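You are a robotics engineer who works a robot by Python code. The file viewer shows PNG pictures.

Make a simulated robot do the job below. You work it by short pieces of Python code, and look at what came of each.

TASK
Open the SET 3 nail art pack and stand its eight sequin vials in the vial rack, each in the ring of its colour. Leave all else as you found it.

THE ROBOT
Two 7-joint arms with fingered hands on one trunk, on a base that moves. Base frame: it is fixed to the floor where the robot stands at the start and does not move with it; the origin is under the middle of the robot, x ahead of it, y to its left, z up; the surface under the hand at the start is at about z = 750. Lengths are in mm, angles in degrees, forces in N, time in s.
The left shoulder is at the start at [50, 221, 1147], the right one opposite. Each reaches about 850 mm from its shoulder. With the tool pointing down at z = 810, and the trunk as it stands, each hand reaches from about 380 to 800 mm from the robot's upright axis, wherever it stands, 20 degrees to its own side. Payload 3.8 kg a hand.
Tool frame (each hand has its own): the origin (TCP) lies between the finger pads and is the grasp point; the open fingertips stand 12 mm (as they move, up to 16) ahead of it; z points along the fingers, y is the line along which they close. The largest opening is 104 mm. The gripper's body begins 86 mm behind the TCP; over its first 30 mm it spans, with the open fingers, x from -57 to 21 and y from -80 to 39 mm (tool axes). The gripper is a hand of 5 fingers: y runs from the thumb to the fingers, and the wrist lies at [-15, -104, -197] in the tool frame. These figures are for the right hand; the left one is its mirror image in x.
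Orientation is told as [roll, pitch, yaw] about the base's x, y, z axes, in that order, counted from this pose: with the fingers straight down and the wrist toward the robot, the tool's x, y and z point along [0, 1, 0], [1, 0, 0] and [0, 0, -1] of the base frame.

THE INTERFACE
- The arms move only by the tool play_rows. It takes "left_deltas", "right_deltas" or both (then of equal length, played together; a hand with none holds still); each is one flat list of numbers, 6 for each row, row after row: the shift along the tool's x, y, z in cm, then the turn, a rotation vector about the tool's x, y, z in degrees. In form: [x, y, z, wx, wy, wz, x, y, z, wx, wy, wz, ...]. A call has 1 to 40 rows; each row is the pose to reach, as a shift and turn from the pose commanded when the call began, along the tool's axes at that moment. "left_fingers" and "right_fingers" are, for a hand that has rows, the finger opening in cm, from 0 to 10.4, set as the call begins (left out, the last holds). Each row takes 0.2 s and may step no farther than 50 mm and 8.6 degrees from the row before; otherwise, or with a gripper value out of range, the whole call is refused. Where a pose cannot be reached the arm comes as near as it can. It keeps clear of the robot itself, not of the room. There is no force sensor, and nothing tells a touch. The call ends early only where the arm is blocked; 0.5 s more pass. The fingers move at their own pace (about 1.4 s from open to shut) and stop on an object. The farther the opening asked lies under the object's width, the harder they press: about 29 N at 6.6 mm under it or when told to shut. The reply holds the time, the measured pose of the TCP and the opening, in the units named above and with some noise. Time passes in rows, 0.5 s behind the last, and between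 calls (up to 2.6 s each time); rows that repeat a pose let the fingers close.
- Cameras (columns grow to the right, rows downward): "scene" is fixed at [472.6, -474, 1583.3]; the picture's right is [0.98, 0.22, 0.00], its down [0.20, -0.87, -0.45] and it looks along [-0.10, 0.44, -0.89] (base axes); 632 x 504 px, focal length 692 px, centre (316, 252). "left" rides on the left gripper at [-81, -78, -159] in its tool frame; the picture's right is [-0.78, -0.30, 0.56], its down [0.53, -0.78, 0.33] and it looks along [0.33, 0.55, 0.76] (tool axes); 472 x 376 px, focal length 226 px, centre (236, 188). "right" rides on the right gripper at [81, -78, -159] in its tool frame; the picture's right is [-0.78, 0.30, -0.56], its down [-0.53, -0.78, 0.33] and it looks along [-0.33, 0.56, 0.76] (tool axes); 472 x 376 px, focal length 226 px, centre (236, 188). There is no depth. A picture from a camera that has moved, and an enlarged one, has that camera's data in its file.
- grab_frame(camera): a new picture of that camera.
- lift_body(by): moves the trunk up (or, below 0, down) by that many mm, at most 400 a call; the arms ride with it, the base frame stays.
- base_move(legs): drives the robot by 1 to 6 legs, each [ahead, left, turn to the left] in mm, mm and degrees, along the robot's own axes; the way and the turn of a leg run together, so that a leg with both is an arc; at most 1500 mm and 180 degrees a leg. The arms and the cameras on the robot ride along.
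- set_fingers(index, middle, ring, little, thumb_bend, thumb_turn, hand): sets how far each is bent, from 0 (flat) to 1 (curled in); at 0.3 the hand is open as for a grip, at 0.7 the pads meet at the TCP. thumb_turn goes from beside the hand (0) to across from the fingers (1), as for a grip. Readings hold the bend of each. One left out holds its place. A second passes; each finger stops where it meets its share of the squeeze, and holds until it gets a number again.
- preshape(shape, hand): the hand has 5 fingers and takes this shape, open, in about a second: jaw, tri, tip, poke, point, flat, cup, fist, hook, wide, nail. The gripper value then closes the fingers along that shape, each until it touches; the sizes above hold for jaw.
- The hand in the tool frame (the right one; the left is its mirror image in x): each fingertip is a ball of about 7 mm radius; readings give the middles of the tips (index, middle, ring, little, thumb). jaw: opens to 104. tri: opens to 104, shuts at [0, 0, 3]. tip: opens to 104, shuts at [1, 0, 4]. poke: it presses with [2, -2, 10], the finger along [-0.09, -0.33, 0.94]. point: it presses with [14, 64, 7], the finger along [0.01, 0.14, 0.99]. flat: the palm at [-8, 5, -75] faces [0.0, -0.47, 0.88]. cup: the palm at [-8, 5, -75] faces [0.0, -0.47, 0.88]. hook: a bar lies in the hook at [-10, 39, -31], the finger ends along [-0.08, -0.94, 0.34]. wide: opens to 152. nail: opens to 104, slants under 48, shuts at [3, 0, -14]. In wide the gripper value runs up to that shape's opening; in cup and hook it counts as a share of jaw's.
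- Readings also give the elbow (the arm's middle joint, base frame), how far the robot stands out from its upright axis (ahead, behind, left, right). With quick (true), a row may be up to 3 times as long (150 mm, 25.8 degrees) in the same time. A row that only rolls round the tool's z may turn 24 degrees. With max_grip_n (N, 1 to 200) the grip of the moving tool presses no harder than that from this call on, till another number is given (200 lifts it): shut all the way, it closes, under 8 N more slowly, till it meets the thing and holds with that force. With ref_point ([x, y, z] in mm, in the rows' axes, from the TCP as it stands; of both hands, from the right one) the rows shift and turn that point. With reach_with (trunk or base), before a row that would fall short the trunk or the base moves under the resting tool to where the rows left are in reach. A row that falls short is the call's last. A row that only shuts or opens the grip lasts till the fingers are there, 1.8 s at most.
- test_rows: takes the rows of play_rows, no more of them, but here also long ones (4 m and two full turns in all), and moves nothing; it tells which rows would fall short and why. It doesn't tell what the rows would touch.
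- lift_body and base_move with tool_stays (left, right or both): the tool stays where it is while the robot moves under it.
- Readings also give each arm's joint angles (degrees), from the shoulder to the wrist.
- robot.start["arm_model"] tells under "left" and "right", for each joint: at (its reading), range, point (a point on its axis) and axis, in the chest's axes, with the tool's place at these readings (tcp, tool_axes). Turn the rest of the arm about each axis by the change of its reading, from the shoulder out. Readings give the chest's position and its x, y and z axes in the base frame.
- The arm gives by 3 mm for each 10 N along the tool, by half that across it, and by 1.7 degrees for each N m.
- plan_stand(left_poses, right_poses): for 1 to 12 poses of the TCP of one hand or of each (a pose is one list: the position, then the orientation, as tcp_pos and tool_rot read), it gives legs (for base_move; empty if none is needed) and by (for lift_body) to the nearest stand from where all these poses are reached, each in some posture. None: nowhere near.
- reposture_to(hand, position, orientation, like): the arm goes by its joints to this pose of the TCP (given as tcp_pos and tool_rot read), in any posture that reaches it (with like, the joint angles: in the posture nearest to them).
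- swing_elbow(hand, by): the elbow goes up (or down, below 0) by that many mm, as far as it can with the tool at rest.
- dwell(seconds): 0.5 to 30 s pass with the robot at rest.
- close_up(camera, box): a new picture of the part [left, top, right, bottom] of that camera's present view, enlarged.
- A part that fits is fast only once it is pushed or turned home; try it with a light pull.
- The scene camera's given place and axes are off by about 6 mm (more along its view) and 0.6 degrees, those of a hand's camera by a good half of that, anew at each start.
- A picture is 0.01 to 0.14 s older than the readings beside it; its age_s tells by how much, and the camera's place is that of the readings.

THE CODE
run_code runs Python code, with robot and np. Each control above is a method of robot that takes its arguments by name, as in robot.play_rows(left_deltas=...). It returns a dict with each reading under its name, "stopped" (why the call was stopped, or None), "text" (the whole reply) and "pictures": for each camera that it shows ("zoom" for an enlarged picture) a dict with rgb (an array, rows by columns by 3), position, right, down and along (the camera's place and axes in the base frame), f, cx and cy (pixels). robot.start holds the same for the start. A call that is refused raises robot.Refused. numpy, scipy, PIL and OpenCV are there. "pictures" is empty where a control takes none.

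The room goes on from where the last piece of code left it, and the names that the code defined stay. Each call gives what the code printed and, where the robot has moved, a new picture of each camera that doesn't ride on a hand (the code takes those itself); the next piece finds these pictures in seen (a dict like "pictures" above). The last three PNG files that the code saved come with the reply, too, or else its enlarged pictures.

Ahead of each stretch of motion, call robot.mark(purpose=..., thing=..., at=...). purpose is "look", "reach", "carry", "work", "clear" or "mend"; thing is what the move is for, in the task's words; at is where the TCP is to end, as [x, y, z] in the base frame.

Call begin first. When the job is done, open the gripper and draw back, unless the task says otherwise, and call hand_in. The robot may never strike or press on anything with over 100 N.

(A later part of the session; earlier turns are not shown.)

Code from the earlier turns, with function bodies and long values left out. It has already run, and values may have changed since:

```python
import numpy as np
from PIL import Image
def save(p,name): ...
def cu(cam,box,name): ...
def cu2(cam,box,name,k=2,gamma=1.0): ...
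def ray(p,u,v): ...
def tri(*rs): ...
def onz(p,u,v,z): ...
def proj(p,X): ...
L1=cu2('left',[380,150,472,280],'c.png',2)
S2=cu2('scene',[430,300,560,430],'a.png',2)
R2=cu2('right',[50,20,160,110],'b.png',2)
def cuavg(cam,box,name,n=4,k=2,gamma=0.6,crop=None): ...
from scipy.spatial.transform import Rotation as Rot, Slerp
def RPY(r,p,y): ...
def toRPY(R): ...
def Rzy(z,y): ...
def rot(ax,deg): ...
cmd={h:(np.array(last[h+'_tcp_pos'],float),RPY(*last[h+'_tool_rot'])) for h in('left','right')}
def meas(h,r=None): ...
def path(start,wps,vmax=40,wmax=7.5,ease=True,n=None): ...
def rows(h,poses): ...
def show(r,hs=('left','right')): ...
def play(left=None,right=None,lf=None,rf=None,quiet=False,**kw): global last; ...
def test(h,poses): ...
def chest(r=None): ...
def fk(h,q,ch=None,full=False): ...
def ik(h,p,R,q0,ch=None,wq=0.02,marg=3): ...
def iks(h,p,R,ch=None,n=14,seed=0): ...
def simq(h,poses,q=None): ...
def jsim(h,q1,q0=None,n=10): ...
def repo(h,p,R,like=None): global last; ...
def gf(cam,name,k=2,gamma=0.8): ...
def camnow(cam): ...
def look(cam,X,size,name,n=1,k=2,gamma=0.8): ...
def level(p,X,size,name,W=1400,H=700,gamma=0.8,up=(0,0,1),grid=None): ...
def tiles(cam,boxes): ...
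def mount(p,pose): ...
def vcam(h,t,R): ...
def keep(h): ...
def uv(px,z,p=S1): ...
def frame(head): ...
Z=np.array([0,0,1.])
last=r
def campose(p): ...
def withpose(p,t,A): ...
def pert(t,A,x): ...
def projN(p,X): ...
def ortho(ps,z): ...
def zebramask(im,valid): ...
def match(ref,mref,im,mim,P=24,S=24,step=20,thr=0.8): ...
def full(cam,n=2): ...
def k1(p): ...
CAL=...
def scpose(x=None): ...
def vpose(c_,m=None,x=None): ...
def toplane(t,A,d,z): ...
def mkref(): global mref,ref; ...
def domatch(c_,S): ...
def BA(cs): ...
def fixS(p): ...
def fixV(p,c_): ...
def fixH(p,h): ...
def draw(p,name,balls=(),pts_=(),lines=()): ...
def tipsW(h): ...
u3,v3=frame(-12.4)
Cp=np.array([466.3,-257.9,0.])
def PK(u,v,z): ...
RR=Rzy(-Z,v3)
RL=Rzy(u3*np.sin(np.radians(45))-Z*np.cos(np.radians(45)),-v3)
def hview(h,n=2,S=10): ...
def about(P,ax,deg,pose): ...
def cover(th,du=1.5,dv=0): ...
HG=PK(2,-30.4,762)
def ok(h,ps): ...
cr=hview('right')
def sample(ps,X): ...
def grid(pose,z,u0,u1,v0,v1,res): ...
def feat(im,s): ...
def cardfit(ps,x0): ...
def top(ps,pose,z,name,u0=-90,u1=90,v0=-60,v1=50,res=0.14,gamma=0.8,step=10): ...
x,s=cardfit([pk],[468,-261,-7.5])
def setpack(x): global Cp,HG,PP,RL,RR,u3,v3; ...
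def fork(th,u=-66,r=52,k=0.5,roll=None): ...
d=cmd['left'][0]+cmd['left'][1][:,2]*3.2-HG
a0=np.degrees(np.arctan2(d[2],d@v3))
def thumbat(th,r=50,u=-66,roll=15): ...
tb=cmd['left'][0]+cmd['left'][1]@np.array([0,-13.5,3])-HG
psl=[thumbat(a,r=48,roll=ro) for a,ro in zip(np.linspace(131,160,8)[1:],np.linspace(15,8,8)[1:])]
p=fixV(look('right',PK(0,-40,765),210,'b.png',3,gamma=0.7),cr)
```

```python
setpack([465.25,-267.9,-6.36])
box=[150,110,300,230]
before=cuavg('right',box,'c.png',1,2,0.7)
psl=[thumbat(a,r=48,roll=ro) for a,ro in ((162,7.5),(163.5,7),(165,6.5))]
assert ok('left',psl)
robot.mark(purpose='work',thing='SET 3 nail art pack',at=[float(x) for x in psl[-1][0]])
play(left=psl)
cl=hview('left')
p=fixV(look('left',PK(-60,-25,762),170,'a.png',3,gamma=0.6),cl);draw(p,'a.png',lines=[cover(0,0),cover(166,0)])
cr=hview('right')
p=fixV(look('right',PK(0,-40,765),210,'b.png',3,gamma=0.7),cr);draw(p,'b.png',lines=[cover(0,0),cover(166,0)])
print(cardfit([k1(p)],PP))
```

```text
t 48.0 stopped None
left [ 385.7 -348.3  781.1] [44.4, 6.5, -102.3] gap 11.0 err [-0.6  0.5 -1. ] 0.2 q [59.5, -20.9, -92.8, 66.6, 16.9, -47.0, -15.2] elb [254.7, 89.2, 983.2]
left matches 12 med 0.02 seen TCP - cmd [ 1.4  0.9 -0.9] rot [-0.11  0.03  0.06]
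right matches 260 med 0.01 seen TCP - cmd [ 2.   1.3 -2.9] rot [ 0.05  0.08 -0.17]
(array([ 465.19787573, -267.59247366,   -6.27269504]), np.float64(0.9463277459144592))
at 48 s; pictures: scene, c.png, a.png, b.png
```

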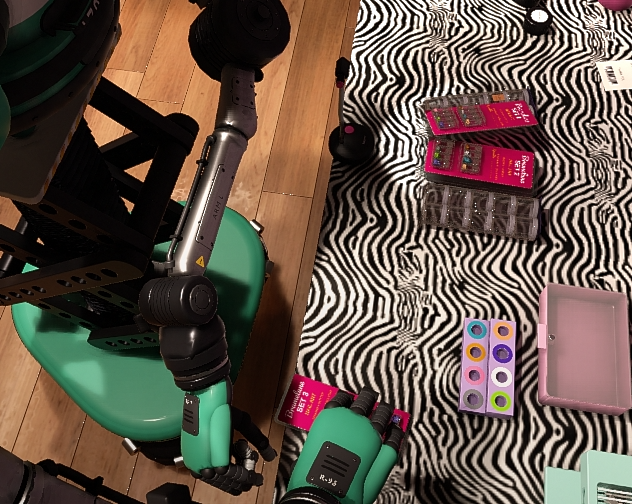

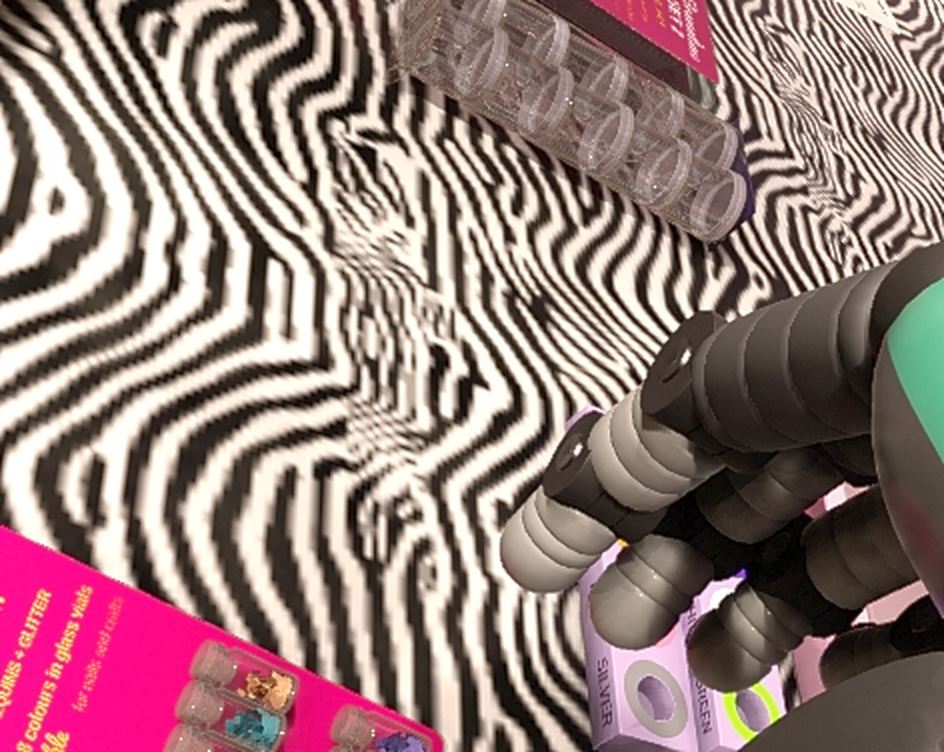

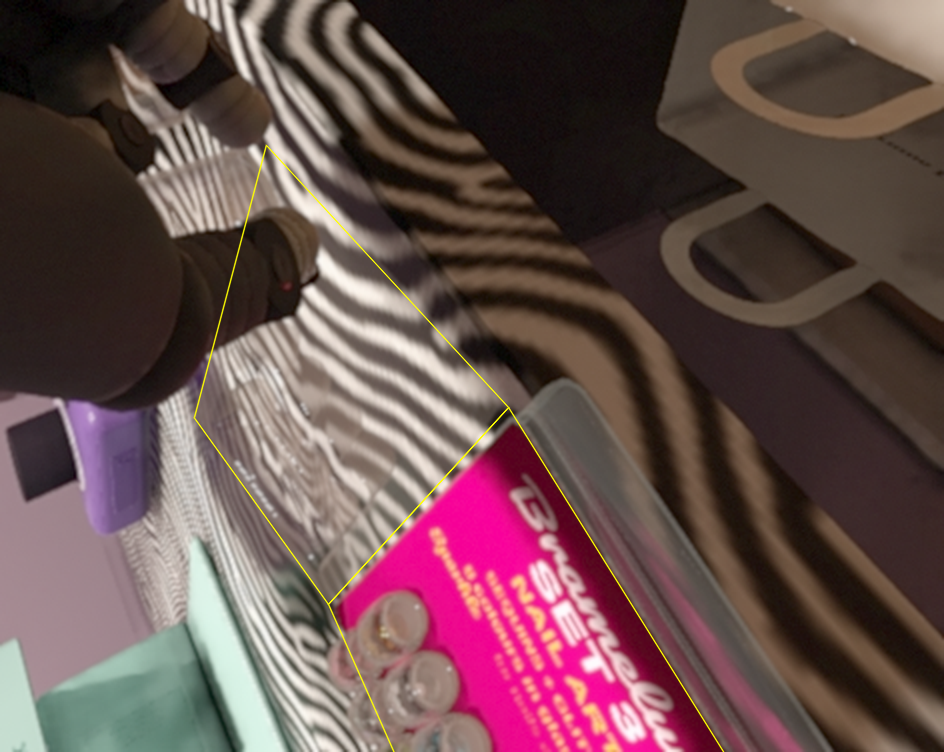

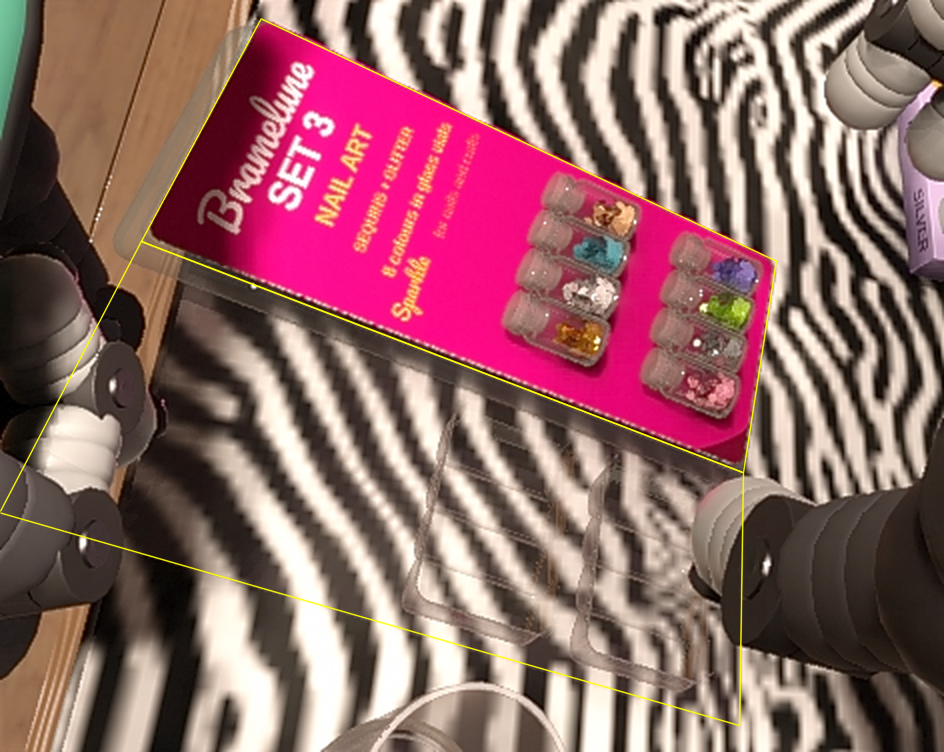

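```python
box=[125,185,335,352]
b0=cuavg('right',box,'c.png',1,2,0.7)
psl=[thumbat(a,r=48,roll=ro) for a,ro in ((166.5,6),(168,5.5),(169.5,5))]
assert ok('left',psl)
robot.mark(purpose='work',thing='SET 3 nail art pack',at=[float(x) for x in psl[-1][0]])
play(left=psl)
b1=cuavg('right',box,'c.png',1,2,0.7)
im=np.stack([b0['rgb'][...,1],b1['rgb'][...,1],b1['rgb'][...,1]],-1);Image.fromarray(im.astype(np.uint8)).resize((944,752),Image.LANCZOS).save('c.png')
p=fixH(look('left',PK(-60,-25,762),170,'a.png',3,gamma=0.6),'left');draw(p,'a.png',lines=[cover(0,0),cover(171,0)])
```

```text
t 49.0 stopped None
left [ 384.2 -350.4  778.9] [44.3, 5.0, -102.4] gap 11.0 err [-1.9 -0.3  0. ] 0.2 q [58.7, -20.3, -92.8, 66.7, 15.6, -45.3, -14.1] elb [253.3, 89.7, 979.6]
at 49 s; pictures: scene, c.png, a.png
```

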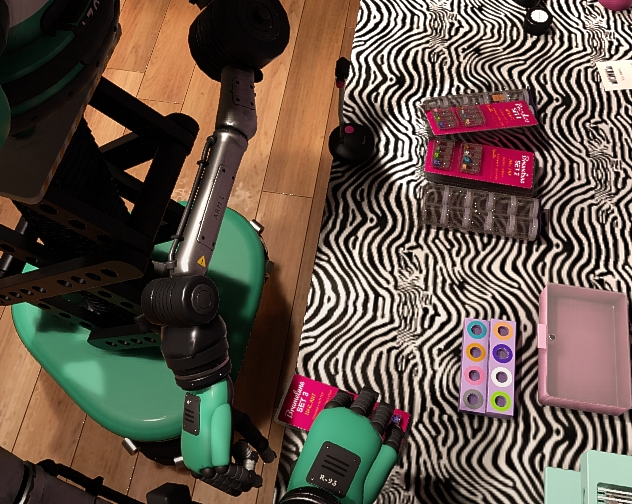

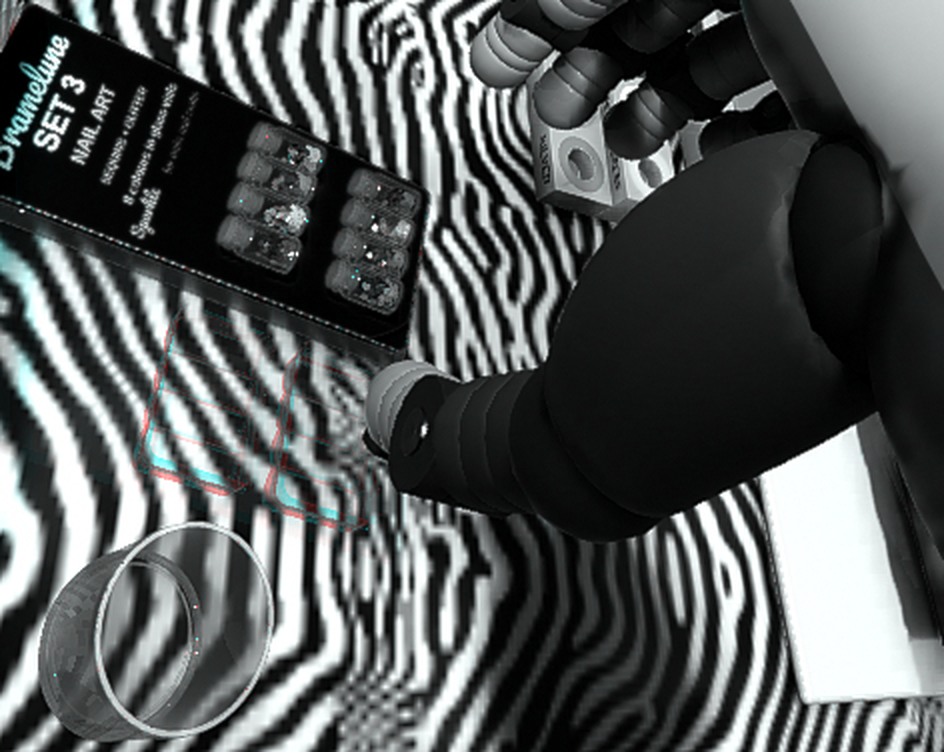

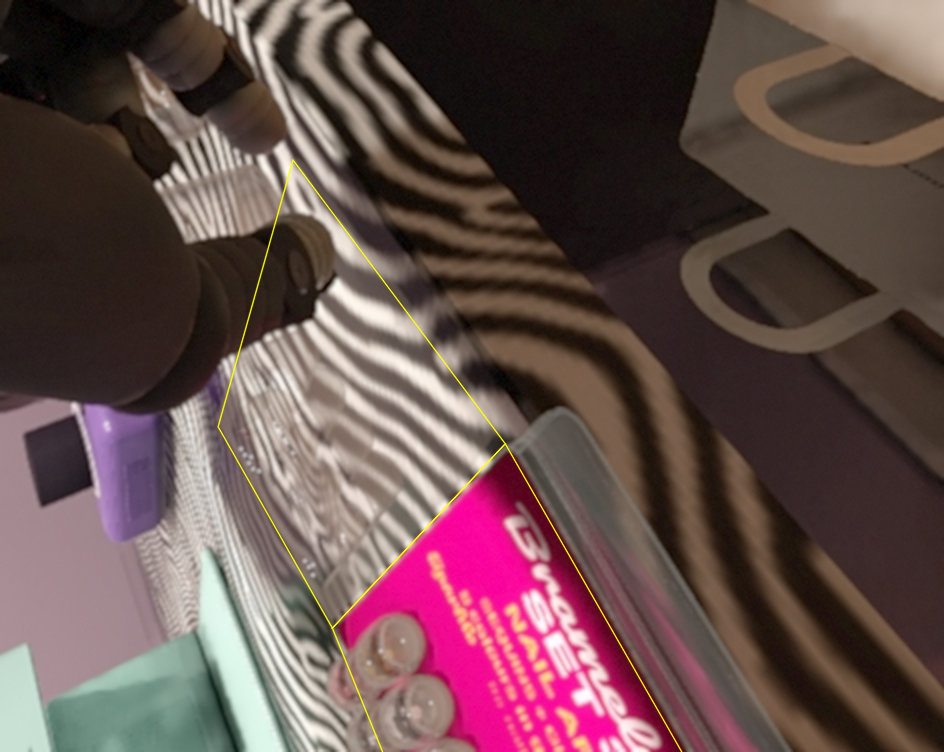

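```python
psl=path(cmd['left'],[(cmd['left'][0]+Z*14+v3*2,cmd['left'][1])],n=3)
assert ok('left',psl)
robot.mark(purpose='clear',thing='SET 3 nail art pack',at=[float(x) for x in psl[-1][0]])
play(left=psl)
b2=cuavg('right',box,'c.png',1,2,0.7)
im=np.stack([b1['rgb'][...,1],b2['rgb'][...,1],b2['rgb'][...,1]],-1);Image.fromarray(im.astype(np.uint8)).resize((944,752),Image.LANCZOS).save('c.png')
S2c=fixS(S2);R2c=fixV(R2,CAL[0]);L1c=fixV(L1,CAL[1])
hp=dict(teal=((493,232),(231,310),(138,257)),gold=((483,406),(387,413),(215,205)),pink=((473,585),(535,509),(296,150)),silver=((463,769),(674,601),(380,94)),
orange=((697,240),(326,198),(78,184)),purple=((691,416),(475,301),(153,131)),white=((684,597),(617,398),(231,76)),green=((677,784),(751,491),(311,20)))
HOLE={}
for n,(a,b,c_) in hp.items():
    x,e=tri(ray(S2c,*a),ray(R2c,*b),ray(L1c,*c_));HOLE[n]=x;print(n,x,e)
print('hole dia',onz(S2c,539,236,762)-onz(S2c,447,228,762),onz(S2c,724,788,772)-onz(S2c,629,780,772))
```

```text
t 50.1 stopped None
left [ 386.9 -347.3  792.9] [44.5, 5.1, -102.4] gap 11.0 err [0.6 0.9 0. ] 0.1 q [59.9, -19.5, -91.7, 69.3, 16.8, -47.2, -14.8] elb [260.1, 96.4, 984.6]
teal [ 606.3 -123.1  765.7] [0.2, 0.2, 0.2]
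gold [ 608.5 -152.8  765.4] [0.1, 0.2, 0.1]
pink [ 610.6 -182.9  765.8] [0.1, 0.2, 0.1]
silver [ 612.8 -212.6  765.6] [0.1, 0.2, 0.2]
orange [ 637.2 -120.6  774.4] [0.1, 0.2, 0.2]
purple [ 639.4 -150.6  774.5] [0.2, 0.2, 0.1]
white [ 641.4 -180.6  775. ] [0.1, 0.3, 0.2]
green [ 643.6 -210.4  774.7] [0.0, 0.2, 0.1]
hole dia [14.9  2.1  0. ] [14.4  2.1  0. ]
at 50 s; pictures: scene, c.png
```

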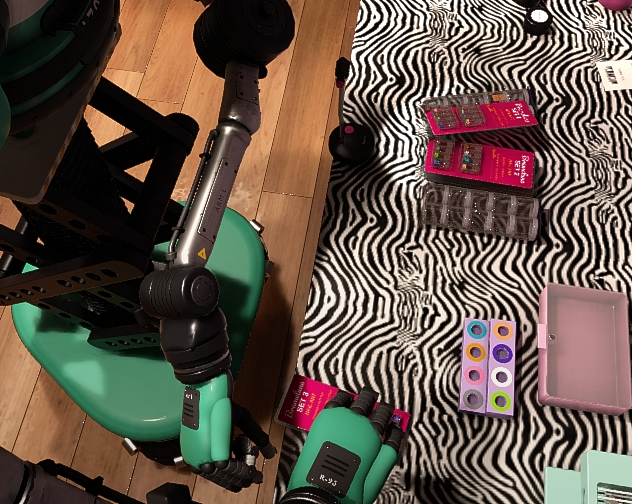

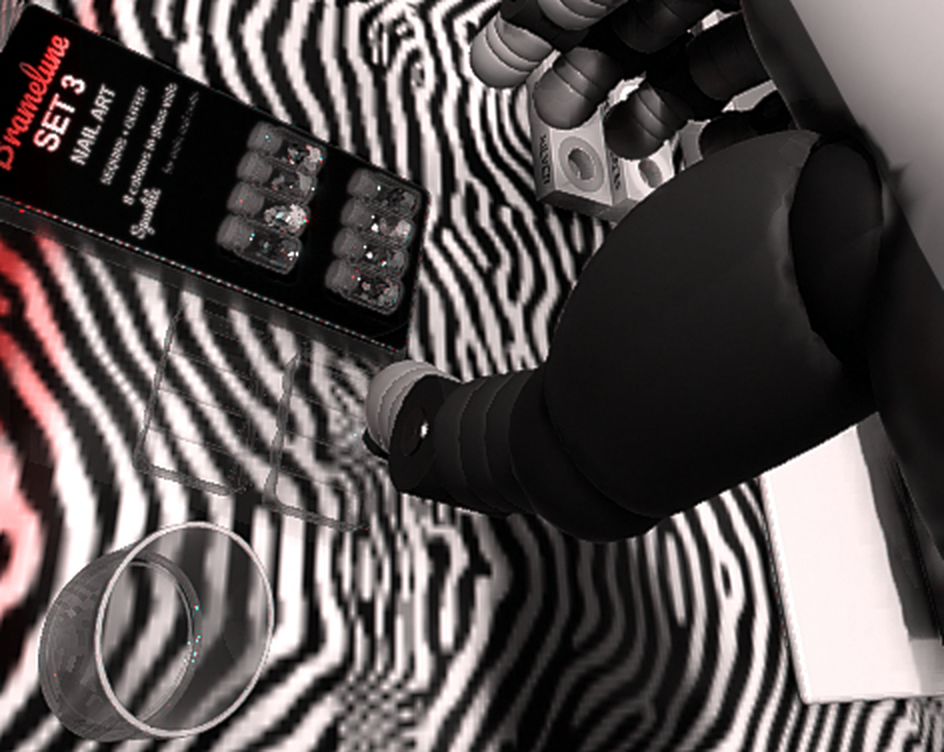

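```python
TP=38.
def Rpick(head,T=TP):
    u,v=frame(head);return Rzy(u*np.sin(np.radians(T))-Z*np.cos(np.radians(T)),-v)
def Rins(head,T=90-TP):
    u,v=frame(head);return Rzy(u*np.sin(np.radians(T))-Z*np.cos(np.radians(T)),v)
print('pick');o1=iks('right',PK(0,10,772),Rpick(PP[2]),n=16)
print('ins');o2=iks('right',HOLE['orange']+Z*10,Rins(-12),n=16)
print('ins');o3=iks('right',HOLE['silver']+Z*10,Rins(-12),n=16)
d=Rot.from_matrix(Rins(-12)@Rpick(PP[2]).T).as_rotvec();print(np.degrees(np.linalg.norm(d)),d/np.linalg.norm(d))
# hole depth
for uv_ in[(231,280),(232,314)]:
    o,dd=ray(R2c,*uv_);hc=HOLE['teal'][:2];d2=dd[:2];b=(o[:2]-hc)@d2;cc=(o[:2]-hc)@(o[:2]-hc)-7.35**2;tt=(-b+np.sqrt(b*b-d2@d2*cc))/(d2@d2);print(o+dd*tt)
print('box',tri(ray(S2c,963,370),ray(R2c,543,130)),tri(ray(S2c,965,183),ray(R2c,388,17)))
```

```text
pick
[ -5. -20.  -4. 116. 119.  71. -73.] elbow [  20. -119.  874.] wrist [ 345. -139.  918.]
[ -5. -20.  -4. 116. 119.  71. -73.] elbow [  20. -119.  874.] wrist [ 345. -139.  918.]
[ -5. -20.  -4. 116. -61. -71. 107.] elbow [  20. -119.  874.] wrist [ 345. -139.  918.]
[ -5. -20.  -4. 116. -61. -71. 107.] elbow [  20. -119.  874.] wrist [ 345. -139.  918.]
[ -5. -20.  -4. 116. -61. -71. 107.] elbow [  20. -119.  874.] wrist [ 345. -139.  918.]
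[   8.   24.  -30.  116.  -31. -101.  135.] elbow [  78. -326.  875.] wrist [ 345. -139.  918.]
[ 17.  35. -41. 116. 161. 106. -33.] elbow [ 113. -372.  904.] wrist [ 345. -139.  918.]
[  32.   44.  -58.  116.   -5. -109.  160.] elbow [ 156. -407.  946.] wrist [ 345. -139.  918.]
[  68.   50.  -98.  116. -161.  106.    3.] elbow [ 232. -425. 1037.] wrist [ 346. -139.  918.]
[  68.   50.  -98.  116. -161.  106.    3.] elbow [ 232. -425. 1037.] wrist [ 345. -139.  918.]
[  81.   47. -113.  116.   27. -103. -169.] elbow [ 256. -417. 1072.] wrist [ 345. -139.  918.]
ins
[ 21.   1.  -5.  90.  32. -50. -99.] elbow [ 148. -221.  870.] wrist [ 472. -192.  918.]
[  23.    8.  -12.   90. -145.   46.   88.] elbow [ 152. -256.  874.] wrist [ 472. -192.  918.]
[ 24.  14. -18.  90.  36. -43. -85.] elbow [ 158. -282.  881.] wrist [ 472. -192.  918.]
[  23.  -20.   14.   90.   23.  -59. -120.] elbow [ 151. -128.  887.] wrist [ 472. -192.  918.]
[  23.  -20.   14.   90. -157.   59.   60.] elbow [ 151. -128.  887.] wrist [ 472. -192.  918.]
[  27.   21.  -26.   90. -142.   39.  103.] elbow [ 168. -315.  895.] wrist [ 472. -192.  918.]
[ 32.  29. -36.  90.  38. -34. -66.] elbow [ 182. -347.  917.] wrist [ 472. -192.  918.]
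[  37.   34.  -44.   90. -143.   31.  122.] elbow [ 193. -365.  934.] wrist [ 472. -192.  918.]
[ 39.  35. -47.  90.  36. -29. -54.] elbow [ 197. -372.  942.] wrist [ 472. -192.  918.]
[ 67.  45. -86.  90.  17. -19.  -8.] elbow [ 247. -405. 1030.] wrist [ 472. -192.  918.]
[ 71.  45. -92.  90.  12. -18.   0.] elbow [ 254. -405. 1042.] wrist [ 472. -192.  918.]
ins
[  17.   -0.   10.   94. -139.   59.   65.] elbow [ 127. -226.  864.] wrist [ 448. -284.  909.]
[  16.   17.   -4.   94.   49.  -48. -102.] elbow [ 121. -303.  874.] wrist [ 448. -284.  909.]
[  17.   19.   -6.   94. -130.   46.   80.] elbow [ 122. -314.  878.] wrist [ 448. -284.  909.]
[  25.  -20.   29.   94.   29.  -70. -132.] elbow [ 156. -135.  887.] wrist [ 448. -284.  909.]
[ 18.  28. -14.  94.  54. -40. -92.] elbow [ 126. -352.  896.] wrist [ 448. -284.  909.]
[  21.   34.  -21.   94. -125.   35.   93.] elbow [ 132. -377.  912.] wrist [ 448. -284.  909.]
[  21.   35.  -22.   94. -125.   34.   94.] elbow [ 133. -380.  915.] wrist [ 448. -284.  909.]
[ 39.  53. -53.  94.  53. -18. -60.] elbow [ 168. -439.  989.] wrist [ 448. -284.  909.]
[ 66.  58. -88.  94.  18.  -9.  -9.] elbow [ 204. -453. 1052.] wrist [ 448. -284.  909.]
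[ 70.  58. -93.  94.   8.  -9.   3.] elbow [ 209. -453. 1060.] wrist [ 448. -284.  909.]
[  78.   57. -105.   94.  -15.   -9.   31.] elbow [ 220. -451. 1079.] wrist [ 448. -284.  909.]
176.01272316948902 [-0.69847296  0.11287774  0.70667825]
[ 612.25309298 -118.78917827  765.99850331]
[ 612.41237757 -119.01816947  757.39688657]
box (array([ 677.3, -139.2,  788.6]), [0.1, 0.1]) (array([ 675. , -107.5,  788.5]), [0.0, 0.0])
at 50 s; pictures: none, as the robot has not moved
```

```python
pl=camnow('left')
rng=np.random.default_rng(1);res=[]
tg=np.array([HOLE['teal'],HOLE['green']+Z*25,HOLE['orange']+Z*25,HOLE['silver'],PK(-10,17,765),PK(50,-17,765)])
HP=np.array([[0,0,12],[0,20,10],[0,-20,10],[58,40,-40],[58,40,-100],[-24,-80,-90],[-86,-86,-175],[15,-104,-197]],float)
def free(u,v): return (u>275)&(u<455)&(v>15)&(v<360)&~((u<300)&(v>200))
for i in range(60000):
    t=np.array([rng.uniform(430,640),rng.uniform(0,150),rng.uniform(830,950)]);e=[rng.uniform(-50,50),rng.uniform(-70,10),rng.uniform(-110,-10)]
    R=RPY(*e);W=t+HP@R.T
    if W[:,1].min()<0 or (W[:,2]-np.array([0,0,0,0,0,0,30,45])).min()<815 or np.linalg.norm(W[-1]-[49,221,1147])>540:continue
    v=vcam('left',t,R);uv_,d=projN(v,tg)
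    if d.min()<0 or not free(uv_[:,0],uv_[:,1]).all():continue
    D=v['position']-HOLE['purple'];el=np.degrees(np.arctan2(D[2],np.hypot(*D[:2])));az=np.degrees(np.arctan2(D[1],D[0]))
    res.append((np.linalg.norm(D)/100+abs(el-20)/10+abs(az-100)/25,t.round(0),np.round(e),v['position'].round(0),round(el),round(az)))
res.sort(key=lambda r:r[0])
for r in res[:8]:
    q,e=ik('left',r[1],RPY(*r[2]),last['left_joint angles']);print(r,q.round(0),round(e,1))
```

```text
(np.float64(4.613389188162201), array([609.,  28., 883.]), array([  45.,  -29., -108.]), array([478., 170., 894.]), 18, 117) [  37.   13.  -14.   78.   88.  -66. -108.] 0.0
(np.float64(4.638897268594593), array([603.,  24., 852.]), array([ 22., -34., -84.]), array([457., 138., 905.]), 21, 122) [ 36.  16. -20.  81.  84. -56. -82.] 0.0
(np.float64(4.725670450604319), array([632., 100., 859.]), array([ 17., -36., -74.]), array([476., 200., 916.]), 20, 115) [ 36.  18. -12.  76.  86. -59. -80.] 0.0
(np.float64(4.73149808706913), array([627.,  74., 873.]), array([ 26., -41., -83.]), array([470., 182., 904.]), 19, 117) [ 34.  12.  -7.  77.  88. -61. -91.] 0.0
(np.float64(4.75288578972388), array([624.,  53., 889.]), array([  39.,  -25., -100.]), array([482., 181., 922.]), 22, 115) [ 41.  18. -19.  80.  85. -62. -97.] 0.0
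(np.float64(4.7658655729199815), array([601.,  32., 851.]), array([ 27., -28., -83.]), array([443., 129., 906.]), 21, 125) [ 37.  24. -30.  88.  81. -46. -75.] 0.0
(np.float64(4.791966170778932), array([603.,  42., 914.]), array([ 27., -51., -95.]), array([470., 182., 919.]), 21, 117) [ 37.   7.  -2.  73.  95. -74. -94.] 0.0
(np.float64(4.792972962379695), array([597.,  52., 913.]), array([ 31., -51., -98.]), array([467., 195., 913.]), 20, 116) [ 35.   7.  -0.  75.  95. -75. -97.] 0.0
at 50 s; pictures: none, as the robot has not moved
```

```python
Sa=fixS(cu2('scene',[290,40,440,200],'a.png',1,0.6))
Ra=fixV(cu2('right',[130,0,330,150],'b.png',2,0.6),cr)
```

```text
at 50 s; pictures: a.png, b.png
```

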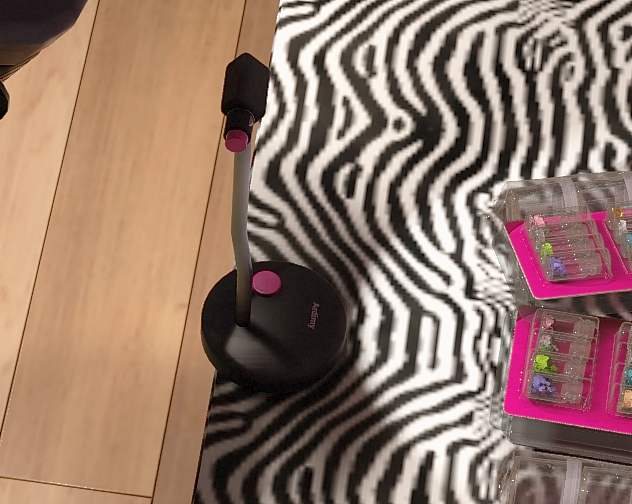

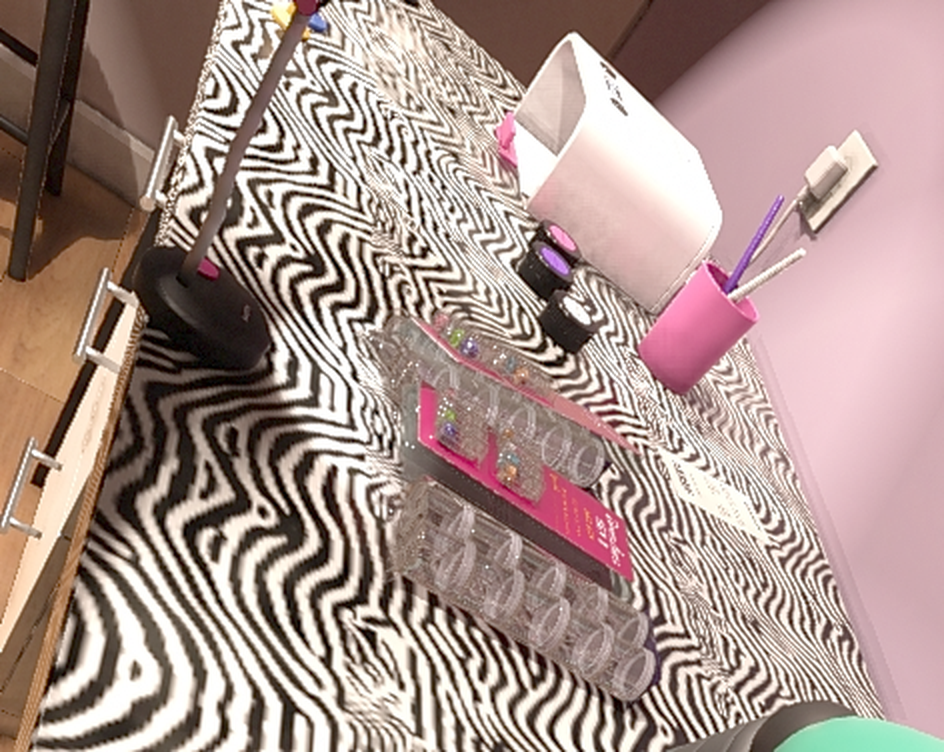

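```python
print('stalk foot',tri(ray(Sa,243,322),ray(Ra,186,278)),'pink',tri(ray(Sa,237,141),ray(Ra,305,3)),'bend',tri(ray(Sa,239,235),ray(Ra,240,145)))
print('top',[onz(Sa,246,55,z) for z in(880,900,920,940)])
print('SET1',tri(ray(Sa,538,220),ray(Ra,440,322)))
```

```text
stalk foot (array([379.4, 119.1, 769.4]), [0.3, 0.3]) pink (array([373.6, 115.5, 895.6]), [0.1, 0.1]) bend (array([375.6, 115.9, 835.6]), [0.7, 0.7])
top [array([364.9, 175.6, 880. ]), array([368.1, 157.3, 900. ]), array([371.3, 139. , 920. ]), array([374.6, 120.7, 940. ])]
SET1 (array([501.5, 182.4, 800.7]), [0.4, 0.4])
at 50 s; pictures: none, as the robot has not moved
```

```python
LAMP=np.array([[376,117,z] for z in np.linspace(760,945,12)],float)
def lampdist(q):
    p,R,P,_=fk('left',q,None,True)
    pts_=np.vstack([np.linspace(P[1],P[3],8),np.linspace(P[3],P[5],10),np.linspace(P[5],p,6),p+np.array([[-86,-86,-175]])@R.T])
    return np.linalg.norm(pts_[:,None]-LAMP[None],axis=2).min()
res=[]
for i in range(60000):
    t=np.array([rng.uniform(480,660),rng.uniform(-30,80),rng.uniform(830,960)]);e=[rng.uniform(-20,50),rng.uniform(-50,20),rng.uniform(-110,-20)]
    R=RPY(*e);W=t+HP@R.T
    if W[:,1].min()<-30 or (W[:,2]-np.array([0,0,0,0,0,0,30,45])).min()<825 or np.linalg.norm(W[-1]-[49,221,1147])>545 or W[-1,2]<1040:continue
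    v=vcam('left',t,R);uv_,d=projN(v,tg)
    if d.min()<0 or not free(uv_[:,0],uv_[:,1]).all():continue
    if np.linalg.norm(W[-2]-LAMP,axis=1).min()<95:continue
    D=v['position']-HOLE['purple'];el=np.degrees(np.arctan2(D[2],np.hypot(*D[:2])));az=np.degrees(np.arctan2(D[1],D[0]))
    res.append((round(np.linalg.norm(D)/100+abs(el-20)/10+abs(az-100)/25,2),t.round(0),np.round(e),v['position'].round(0),round(el),round(az)))
res.sort(key=lambda r:r[0])
for r in res[:8]:
    q,e=ik('left',r[1],RPY(*r[2]),[65,10,-70,80,30,-50,0]);print(r,q.round(0),round(e,1),lampdist(q).round(0),fk('left',q,None,True)[2][3].round(0))
```

```text
(np.float64(5.47), array([621.,  13., 935.]), array([  45.,  -16., -109.]), array([491., 153., 965.]), 29, 116) [ 52.  25. -35.  83.  90. -58. -96.] 0.0 118.0 [258. 327. 968.]
(np.float64(5.52), array([649.,  22., 934.]), array([  37.,  -22., -101.]), array([513., 152., 976.]), 32, 113) [ 54.  18. -29.  74.  86. -62. -90.] 0.0 138.0 [271. 300. 969.]
(np.float64(5.53), array([617.,  51., 925.]), array([  43.,  -14., -104.]), array([476., 177., 964.]), 27, 116) [ 48.  28. -32.  88.  86. -58. -91.] 0.0 119.0 [242. 347. 962.]
(np.float64(5.54), array([625.,  34., 934.]), array([  34.,  -25., -108.]), array([510., 183., 979.]), 30, 111) [ 53.  17. -23.  70.  91. -74. -96.] 0.0 155.0 [272. 295. 968.]
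(np.float64(5.56), array([588.,  53., 929.]), array([  43.,  -19., -109.]), array([461., 195., 960.]), 26, 117) [ 42.  26. -24.  90.  90. -65. -96.] 0.0 121.0 [224. 341. 942.]
(np.float64(5.6), array([618.,  27., 922.]), array([  28.,  -26., -104.]), array([505., 172., 980.]), 30, 113) [ 53.  17. -25.  70.  91. -73. -90.] 0.0 145.0 [272. 294. 967.]
(np.float64(5.6), array([625.,  48., 933.]), array([  35.,  -23., -106.]), array([503., 191., 980.]), 29, 112) [ 52.  20. -24.  74.  91. -71. -94.] 0.0 153.0 [264. 310. 965.]
(np.float64(5.61), array([639.,  59., 926.]), array([ 32., -22., -98.]), array([502., 184., 980.]), 30, 112) [ 52.  22. -27.  75.  88. -66. -87.] 0.0 148.0 [263. 319. 969.]
at 50 s; pictures: none, as the robot has not moved
```

```python
Lp=(np.array([635,15,932.]),RPY(38,-20,-104))
psl=path(cmd['left'],[(np.array([385,-290,840.]),RPY(44,2,-102)),(np.array([440,-190,920.]),RPY(42,-2,-102)),(np.array([590,-150,965.]),RPY(40,-10,-103)),Lp],vmax=42)
q=np.array(last['left_joint angles'])
for p,R in psl:
    q,e=ik('left',p,R,q);print(p.round(0),q.round(0),round(e,1),'lamp',lampdist(q).round(0),fk('left',q,None,True)[2][3].round(0))
print(ok('left',psl))
hov=(PK(20,22,860),Rpick(PP[2]))
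q1,e=ik('right',*hov,[0,8,-17,116,-45,-88,120]);print(q1.round(0),e)
jsim('right',q1)
```

```text
[ 386. -331.  806.] [ 61. -15. -91.  76.  17. -50. -14.] 0.0 lamp 113.0 [268. 116. 980.]
[ 385. -301.  831.] [ 62.  -8. -89.  88.  18. -53. -13.] 0.0 lamp 101.0 [281. 150. 979.]
[ 395. -272.  855.] [ 64.  -2. -86.  95.  21. -55. -14.] 0.0 lamp 95.0 [293. 181. 985.]
[ 411. -244.  877.] [ 66.   4. -83. 101.  26. -55. -16.] 0.0 lamp 95.0 [301. 211. 994.]
[ 426. -215.  900.] [ 68.   9. -81. 105.  32. -54. -18.] 0.0 lamp 99.0 [ 307.  240. 1004.]
[ 444. -189.  921.] [ 70.  14. -78. 108.  38. -53. -21.] 0.0 lamp 109.0 [ 310.  266. 1016.]
[ 480. -179.  932.] [ 72.  16. -75. 103.  46. -49. -28.] 0.0 lamp 112.0 [ 314.  275. 1027.]
[ 516. -170.  943.] [ 74.  17. -73.  98.  55. -45. -36.] 0.0 lamp 118.0 [ 317.  279. 1036.]
[ 553. -160.  954.] [ 75.  17. -71.  91.  64. -43. -45.] 0.0 lamp 127.0 [ 320.  278. 1043.]
[ 589. -150.  965.] [ 76.  15. -67.  82.  74. -43. -56.] 0.0 lamp 136.0 [ 323.  271. 1047.]
[ 600. -113.  958.] [ 73.  20. -64.  83.  81. -42. -64.] 0.0 lamp 138.0 [ 313.  295. 1037.]
[610. -76. 950.] [ 69.  24. -60.  83.  88. -43. -72.] 0.0 lamp 118.0 [ 302.  316. 1027.]
[620. -39. 943.] [ 66.  27. -56.  81.  95. -46. -81.] 0.0 lamp 112.0 [ 291.  332. 1018.]
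[630.  -2. 935.] [ 64.  29. -52.  78. 101. -49. -89.] 0.0 lamp 121.0 [ 282.  343. 1011.]
[635.  15. 932.] [ 63.  30. -50.  76. 104. -51. -92.] 0.0 lamp 130.0 [ 278.  346. 1009.]
True
[  10.    3.  -18.  121.  -46. -101.  110.] 0.0040652714088530665
0.0 [ 467. -332.  899.] [  0.1 -12.   77.4] idx [ 474. -274.  908.] th [ 454. -389.  884.] cam [ 364. -421. 1038.] elb [ 205. -429. 1285.]
0.1 [ 473. -377.  861.] [ -3.6 -11.   61.9] idx [ 496. -323.  869.] th [ 446. -429.  848.] cam [ 343. -428.  997.] elb [ 164. -471. 1253.]
0.2 [ 478. -406.  825.] [ -6.  -12.6  46.4] idx [ 514. -360.  834.] th [ 438. -448.  810.] cam [ 333. -418.  954.] elb [ 123. -499. 1208.]
0.3 [ 485. -418.  792.] [ -6.7 -16.1  31. ] idx [ 532. -384.  805.] th [ 436. -448.  774.] cam [ 335. -393.  914.] elb [  88. -512. 1155.]
0.4 [ 495. -416.  769.] [ -4.8 -20.7  15. ] idx [ 548. -396.  786.] th [ 442. -430.  746.] cam [ 349. -358.  883.] elb [  61. -509. 1095.]
0.5 [ 508. -401.  758.] [  0.2 -25.2  -2.2] idx [ 563. -397.  780.] th [ 454. -399.  730.] cam [ 373. -315.  868.] elb [  43. -491. 1034.]
0.6 [ 520. -379.  760.] [  8.4 -28.1 -21.3] idx [ 571. -392.  786.] th [ 471. -359.  730.] cam [ 402. -272.  872.] elb [  37. -459.  977.]
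0.7 [ 527. -351.  774.] [ 18.9 -27.6 -41.9] idx [ 570. -381.  801.] th [ 488. -316.  745.] cam [ 431. -232.  895.] elb [  40. -414.  927.]
0.8 [ 525. -320.  798.] [ 29.  -22.4 -62.1] idx [ 556. -365.  821.] th [ 500. -272.  774.] cam [ 454. -200.  934.] elb [  52. -358.  888.]
0.9 [ 512. -287.  828.] [ 36.  -12.8 -80.2] idx [ 529. -342.  842.] th [ 504. -229.  813.] cam [ 465. -178.  983.] elb [  70. -295.  864.]
1.0 [ 488. -248.  860.] [ 38.    0.  -96.4] idx [ 488. -308.  861.] th [ 495. -189.  858.] cam [ 462. -167. 1035.] elb [  90. -228.  857.]
at 50 s; pictures: scene
```

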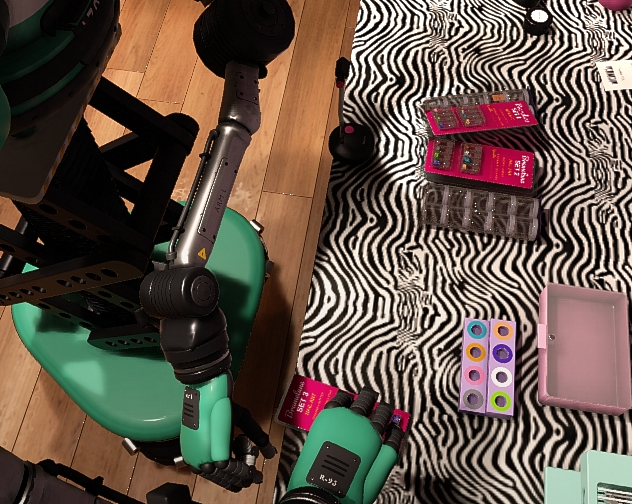

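```python
robot.mark(purpose='clear',thing='SET 3 nail art pack',at=[float(x) for x in Lp[0]])
play(left=psl[:6],lf=40);print(lampdist(last['left_joint angles']))
q=np.array(last['left_joint angles']);dd=[]
for p,R in psl[6:]:
    q,e=ik('left',p,R,q);dd.append(lampdist(q))
print(np.round(dd))
if min(dd)>85 and ok('left',psl[6:]):
    play(left=psl[6:]);print(lampdist(last['left_joint angles']))
mid=(np.array([490,-265,925.]),RPY(12,-30,-35))
q1,e=ik('right',*mid,[10,15,-18,125,-20,-60,50]);print(q1.round(0),e)
jsim('right',q1)
gf('left','a.png')
```

```text
t 51.7 stopped None
left [ 445.4 -188.8  920.1] [41.7, -2.3, -102.4] gap 34.4 err [ 1.9  0.3 -1. ] 0.5 q [70.7, 14.7, -77.9, 107.7, 39.1, -52.5, -21.9] elb [310.5, 262.7, 1015.6]
109.37092827845245
[113. 119. 128. 136. 138. 118. 112. 121. 130.]
t 54.0 stopped None
left [636.7  14.8 932.1] [37.9, -20.2, -103.9] gap 34.6 err [ 1.7 -0.2  0.1] 0.2 q [64.5, 30.6, -52.7, 75.9, 107.1, -49.5, -93.2] elb [279.4, 349.6, 1016.5]
130.80674152038839
[  1.  16.  -8. 138. -26. -73.  49.] 0.0023257649821375164
0.0 [ 465. -333.  899.] [  0.1 -11.9  77.4] idx [ 472. -275.  908.] th [ 453. -390.  884.] cam [ 363. -422. 1038.] elb [ 204. -429. 1285.]
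0.1 [ 466. -352.  865.] [ -5.  -13.1  68.8] idx [ 481. -296.  875.] th [ 445. -407.  849.] cam [ 337. -421.  995.] elb [ 168. -467. 1255.]
0.2 [ 468. -358.  835.] [ -9.4 -15.2  60.6] idx [ 492. -305.  847.] th [ 440. -408.  818.] cam [ 320. -405.  954.] elb [ 132. -494. 1217.]
0.3 [ 474. -353.  814.] [-13.  -18.3  52.4] idx [ 505. -304.  828.] th [ 440. -398.  793.] cam [ 312. -375.  919.] elb [  98. -509. 1171.]
0.4 [ 484. -339.  803.] [-15.6 -22.   44. ] idx [ 521. -296.  821.] th [ 445. -377.  779.] cam [ 313. -336.  895.] elb [  70. -513. 1119.]
0.5 [ 497. -321.  804.] [-16.7 -26.3  34.8] idx [ 539. -286.  826.] th [ 453. -352.  776.] cam [ 322. -292.  885.] elb [  47. -503. 1066.]
0.6 [ 508. -303.  818.] [-15.9 -30.8  24.2] idx [ 555. -277.  844.] th [ 463. -324.  786.] cam [ 337. -247.  890.] elb [  32. -482. 1013.]
0.7 [ 517. -288.  841.] [-12.3 -34.5  11.5] idx [ 565. -273.  871.] th [ 469. -298.  805.] cam [ 354. -206.  911.] elb [  25. -449.  964.]
0.8 [ 517. -277.  870.] [ -5.7 -36.5  -3.3] idx [ 567. -275.  902.] th [ 470. -275.  832.] cam [ 371. -172.  944.] elb [  25. -406.  921.]
0.9 [ 509. -271.  899.] [  3.1 -35.3 -19.6] idx [ 558. -282.  931.] th [ 464. -255.  863.] cam [ 384. -150.  987.] elb [  31. -356.  887.]
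1.0 [ 490. -265.  925.] [ 12. -30. -35.] idx [ 536. -289.  953.] th [ 448. -235.  893.] cam [ 391. -139. 1035.] elb [  43. -300.  864.]
at 54 s; pictures: scene, a.png
```

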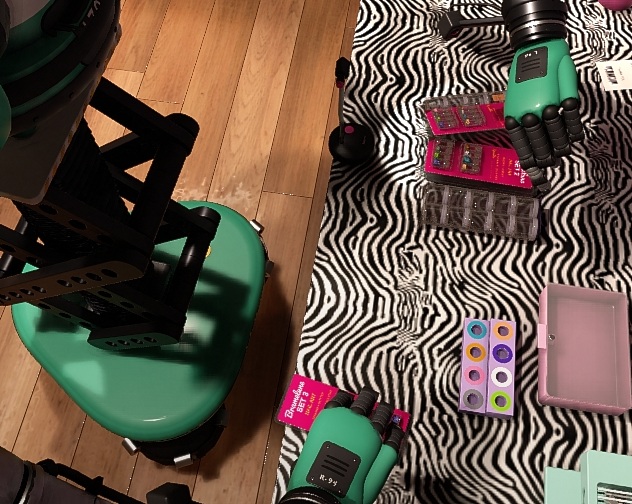

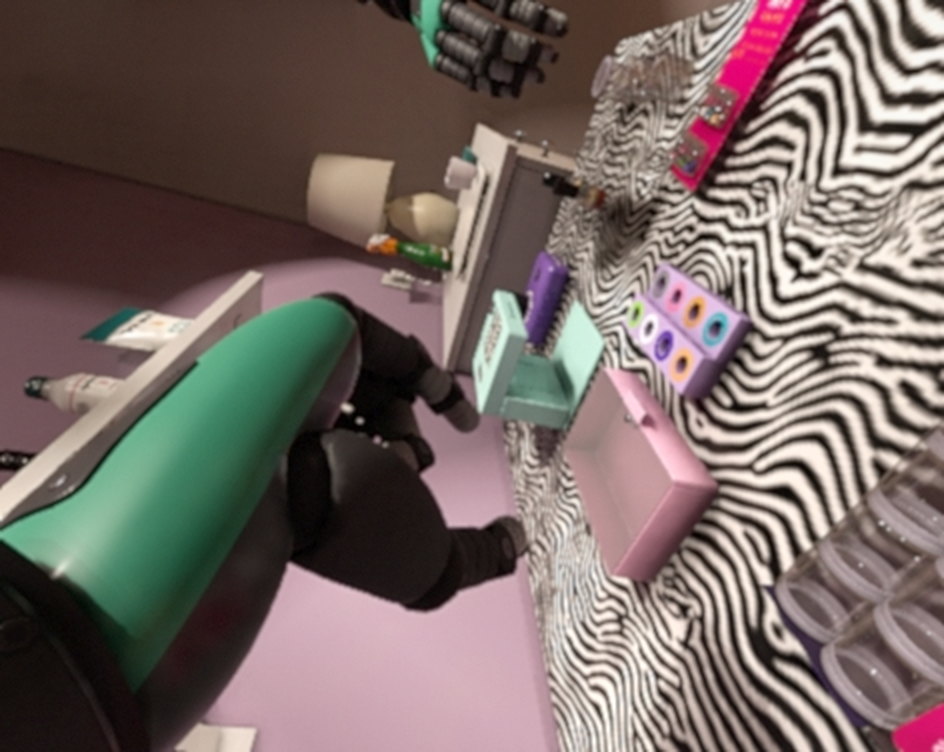

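```python
q0=np.array(last['right_joint angles']);res=[]
TT=np.array([[0,25,10],[0,-25,10],[-58,40,-40],[0,-80,-90],[86,-86,-185]],float)
for i in range(150):
    t=np.array([rng.uniform(470,560),rng.uniform(-290,-220),rng.uniform(900,990)]);e=[rng.uniform(0,35),rng.uniform(-35,0),rng.uniform(-80,0)]
    j2=rng.uniform(10,60)
    q,er=ik('right',t,RPY(*e),[10+j2*.6,j2,-18-j2*.8,120,-20,-60,50])
    if er>1 or q[5]>-20 or abs(q[4])>70 or q[5]<-100:continue
    zs=[];ps_=[]
    for s in np.linspace(0,1,11):
        p,R=fk('right',q0+(q-q0)*s);zs.append((p+TT@R.T)[:,2].min());ps_.append(p)
    ps_=np.array(ps_);L=np.linalg.norm(np.diff(ps_,axis=0),axis=1).sum()+np.linalg.norm(t-hov[0])
    res.append((round(min(zs)),round(ps_[:,2].min()),round(L),t.round(0),np.round(e),q.round(0)))
res.sort(key=lambda r:-min(r[0],850)*3+r[2])
for r in res[:10]:print(r)
```

```text
(868, 887, 249, array([ 521., -273.,  926.]), array([ 11., -21.,  -7.]), array([  5.,  55.,  -1., 129.,  28., -57.,  46.]))
(830, 851, 192, array([ 495., -260.,  906.]), array([ 29., -33., -14.]), array([-18.,  47.,   9., 132.,  14., -28.,  58.]))
(845, 865, 239, array([ 495., -264.,  941.]), array([ 32., -29., -22.]), array([-12.,  34.,  12., 137.,  20., -44.,  48.]))
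(861, 882, 282, array([ 512., -274.,  966.]), array([ 27., -29., -20.]), array([ -2.,  31.,  12., 136.,  22., -55.,  40.]))
(833, 853, 234, array([ 515., -256.,  922.]), array([ 19., -33., -11.]), array([ -8.,  51.,   1., 133.,   8., -40.,  60.]))
(849, 867, 284, array([ 514., -235.,  902.]), array([ 29.,  -8., -31.]), array([ 24.,  69., -30., 130.,  24., -62.,  96.]))
(841, 862, 262, array([ 498., -259.,  930.]), array([ 29., -15., -32.]), array([  2.,  24.,   6., 137.,  12., -72.,  52.]))
(867, 887, 290, array([ 487., -230.,  973.]), array([ 33., -29.,  -9.]), array([-12.,  48.,  15., 137.,  40., -39.,  44.]))
(867, 885, 312, array([ 505., -281.,  962.]), array([  1., -24.,  -5.]), array([  9.,  34.,   6., 136.,  19., -74.,  25.]))
(866, 884, 316, array([ 500., -223.,  913.]), array([ 19., -13., -14.]), array([ 41.,  78., -47., 132.,  29., -54.,  85.]))
at 54 s; pictures: none, as the robot has not moved
```

```python
best=res[0]
hov=(PK(10,20,820),Rpick(PP[2]))
robot.mark(purpose='reach',thing='sequin vials',at=[float(x) for x in hov[0]])
last=robot.preshape(shape='tip',hand='right')
repo('right',best[3],RPY(*best[4]),best[5])
psr=path(cmd['right'],[hov],vmax=35,wmax=8)
simq('right',psr);print(ok('right',psr))
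```

```text
t 57.8 stopped None
right [ 521.7 -272.   926.4] [11.2, -21.1, -7.2] gap 97.0 err [0.7 1.  0.4] 0.2 q [5.7, 53.5, -0.9, 129.2, 28.1, -57.9, 45.7] elb [73.1, -454.2, 971.1]
[ 519. -272.  921.] [  5.  51.  -1. 130.  23. -60.  50.] 0.0 elb [  70. -447.  960.] wr [ 345. -296. 1060.]
[ 515. -270.  912.] [  3.  46.  -2. 132.  14. -64.  56.] 0.0 elb [  64. -429.  940.] wr [ 338. -281. 1048.]
[ 512. -268.  903.] [  3.  41.  -4. 133.   6. -67.  62.] 0.0 elb [  59. -410.  922.] wr [ 332. -264. 1036.]
[ 508. -266.  895.] [  2.  36.  -6. 133.  -3. -70.  68.] 0.0 elb [  55. -389.  906.] wr [ 328. -248. 1026.]
[ 504. -264.  886.] [  2.  31.  -9. 133. -10. -73.  73.] 0.0 elb [  52. -368.  893.] wr [ 325. -231. 1016.]
[ 501. -262.  877.] [  2.  27. -11. 132. -18. -76.  79.] 0.0 elb [  51. -348.  882.] wr [ 325. -215. 1007.]
[ 497. -260.  868.] [  2.  23. -13. 131. -24. -79.  84.] 0.0 elb [  50. -327.  873.] wr [ 326. -199.  999.]
[ 494. -258.  859.] [  2.  19. -14. 129. -30. -82.  90.] 0.0 elb [  50. -307.  866.] wr [ 329. -184.  991.]
[ 490. -256.  850.] [  2.  15. -16. 127. -35. -85.  95.] 0.0 elb [  51. -288.  861.] wr [ 333. -170.  984.]
[ 486. -254.  842.] [  3.  11. -17. 125. -40. -88. 100.] 0.0 elb [  53. -269.  857.] wr [ 338. -157.  978.]
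[ 483. -252.  833.] [  4.   7. -17. 123. -43. -91. 106.] 0.0 elb [  56. -250.  855.] wr [ 345. -145.  973.]
[ 479. -250.  824.] [  4.   4. -17. 120. -46. -94. 111.] 0.0 elb [  60. -233.  854.] wr [ 353. -135.  968.]
[ 477. -249.  820.] [  5.   2. -17. 119. -48. -95. 114.] 0.0 elb [  62. -225.  853.] wr [ 356. -131.  966.]
True
at 59 s; pictures: scene
```

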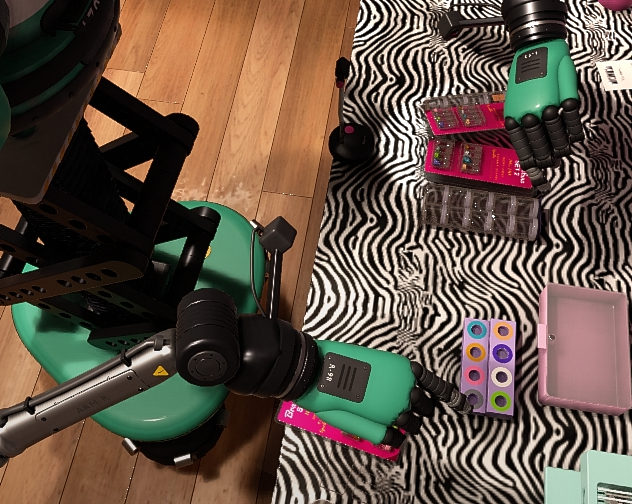

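```python
RP=Rpick(PP[2])
hov=(PK(28,33,800),RP)
psr=path(cmd['right'],[(PK(25,30,830),rot(Z,10)@RP),hov],vmax=35,wmax=8)
assert ok('right',psr)
robot.mark(purpose='reach',thing='orange sequin vial',at=[float(x) for x in hov[0]])
play(right=psr,rf=18,max_grip_n=8)
print(last['right_fingertips'],last['right_bend'])
cr=hview('right');cl=hview('left')
p=fixV(look('right',PK(25,10,770),120,'a.png',2),cr);draw(p,'a.png',[(x,7) for x in tipsW('right')[[0,4]]],lines=[cover(0,0)])
p=fixV(look('left',PK(10,10,785),170,'b.png',3,gamma=0.6),cl);V=level(p,PK(10,10,785),150,'b.png',W=1200,H=800,gamma=0.6);draw(V,'b.png',[(x,7) for x in tipsW('right')],lines=[cover(0,0)])
```

```text
t 63.8 stopped None
right [ 497.7 -237.3  799.4] [38.1, 0.1, -96.6] gap 18.1 err [ 1.   0.9 -0.6] 0.3 q [11.0, 10.5, -23.9, 112.2, -40.1, -98.9, 123.7] elb [92.6, -262.7, 857.6]
[[0.5, 16.3, 3.8], [-8.8, -3.8, -46.7], [-25.2, -7.6, -55.6], [-36.9, -9.4, -61.8], [0.2, -16.7, 2.9]] [0.63, 0.93, 0.95, 0.96, 0.63, 1.0]
right matches 41 med 0.03 seen TCP - cmd [ 0.5  0.1 -2.1] rot [ 0.09 -0.04 -0.21]
left matches 130 med 0.02 seen TCP - cmd [ 1.3 -0.2 -1. ] rot [-0.01  0.03 -0.06]
at 64 s; pictures: scene, a.png, b.png
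```

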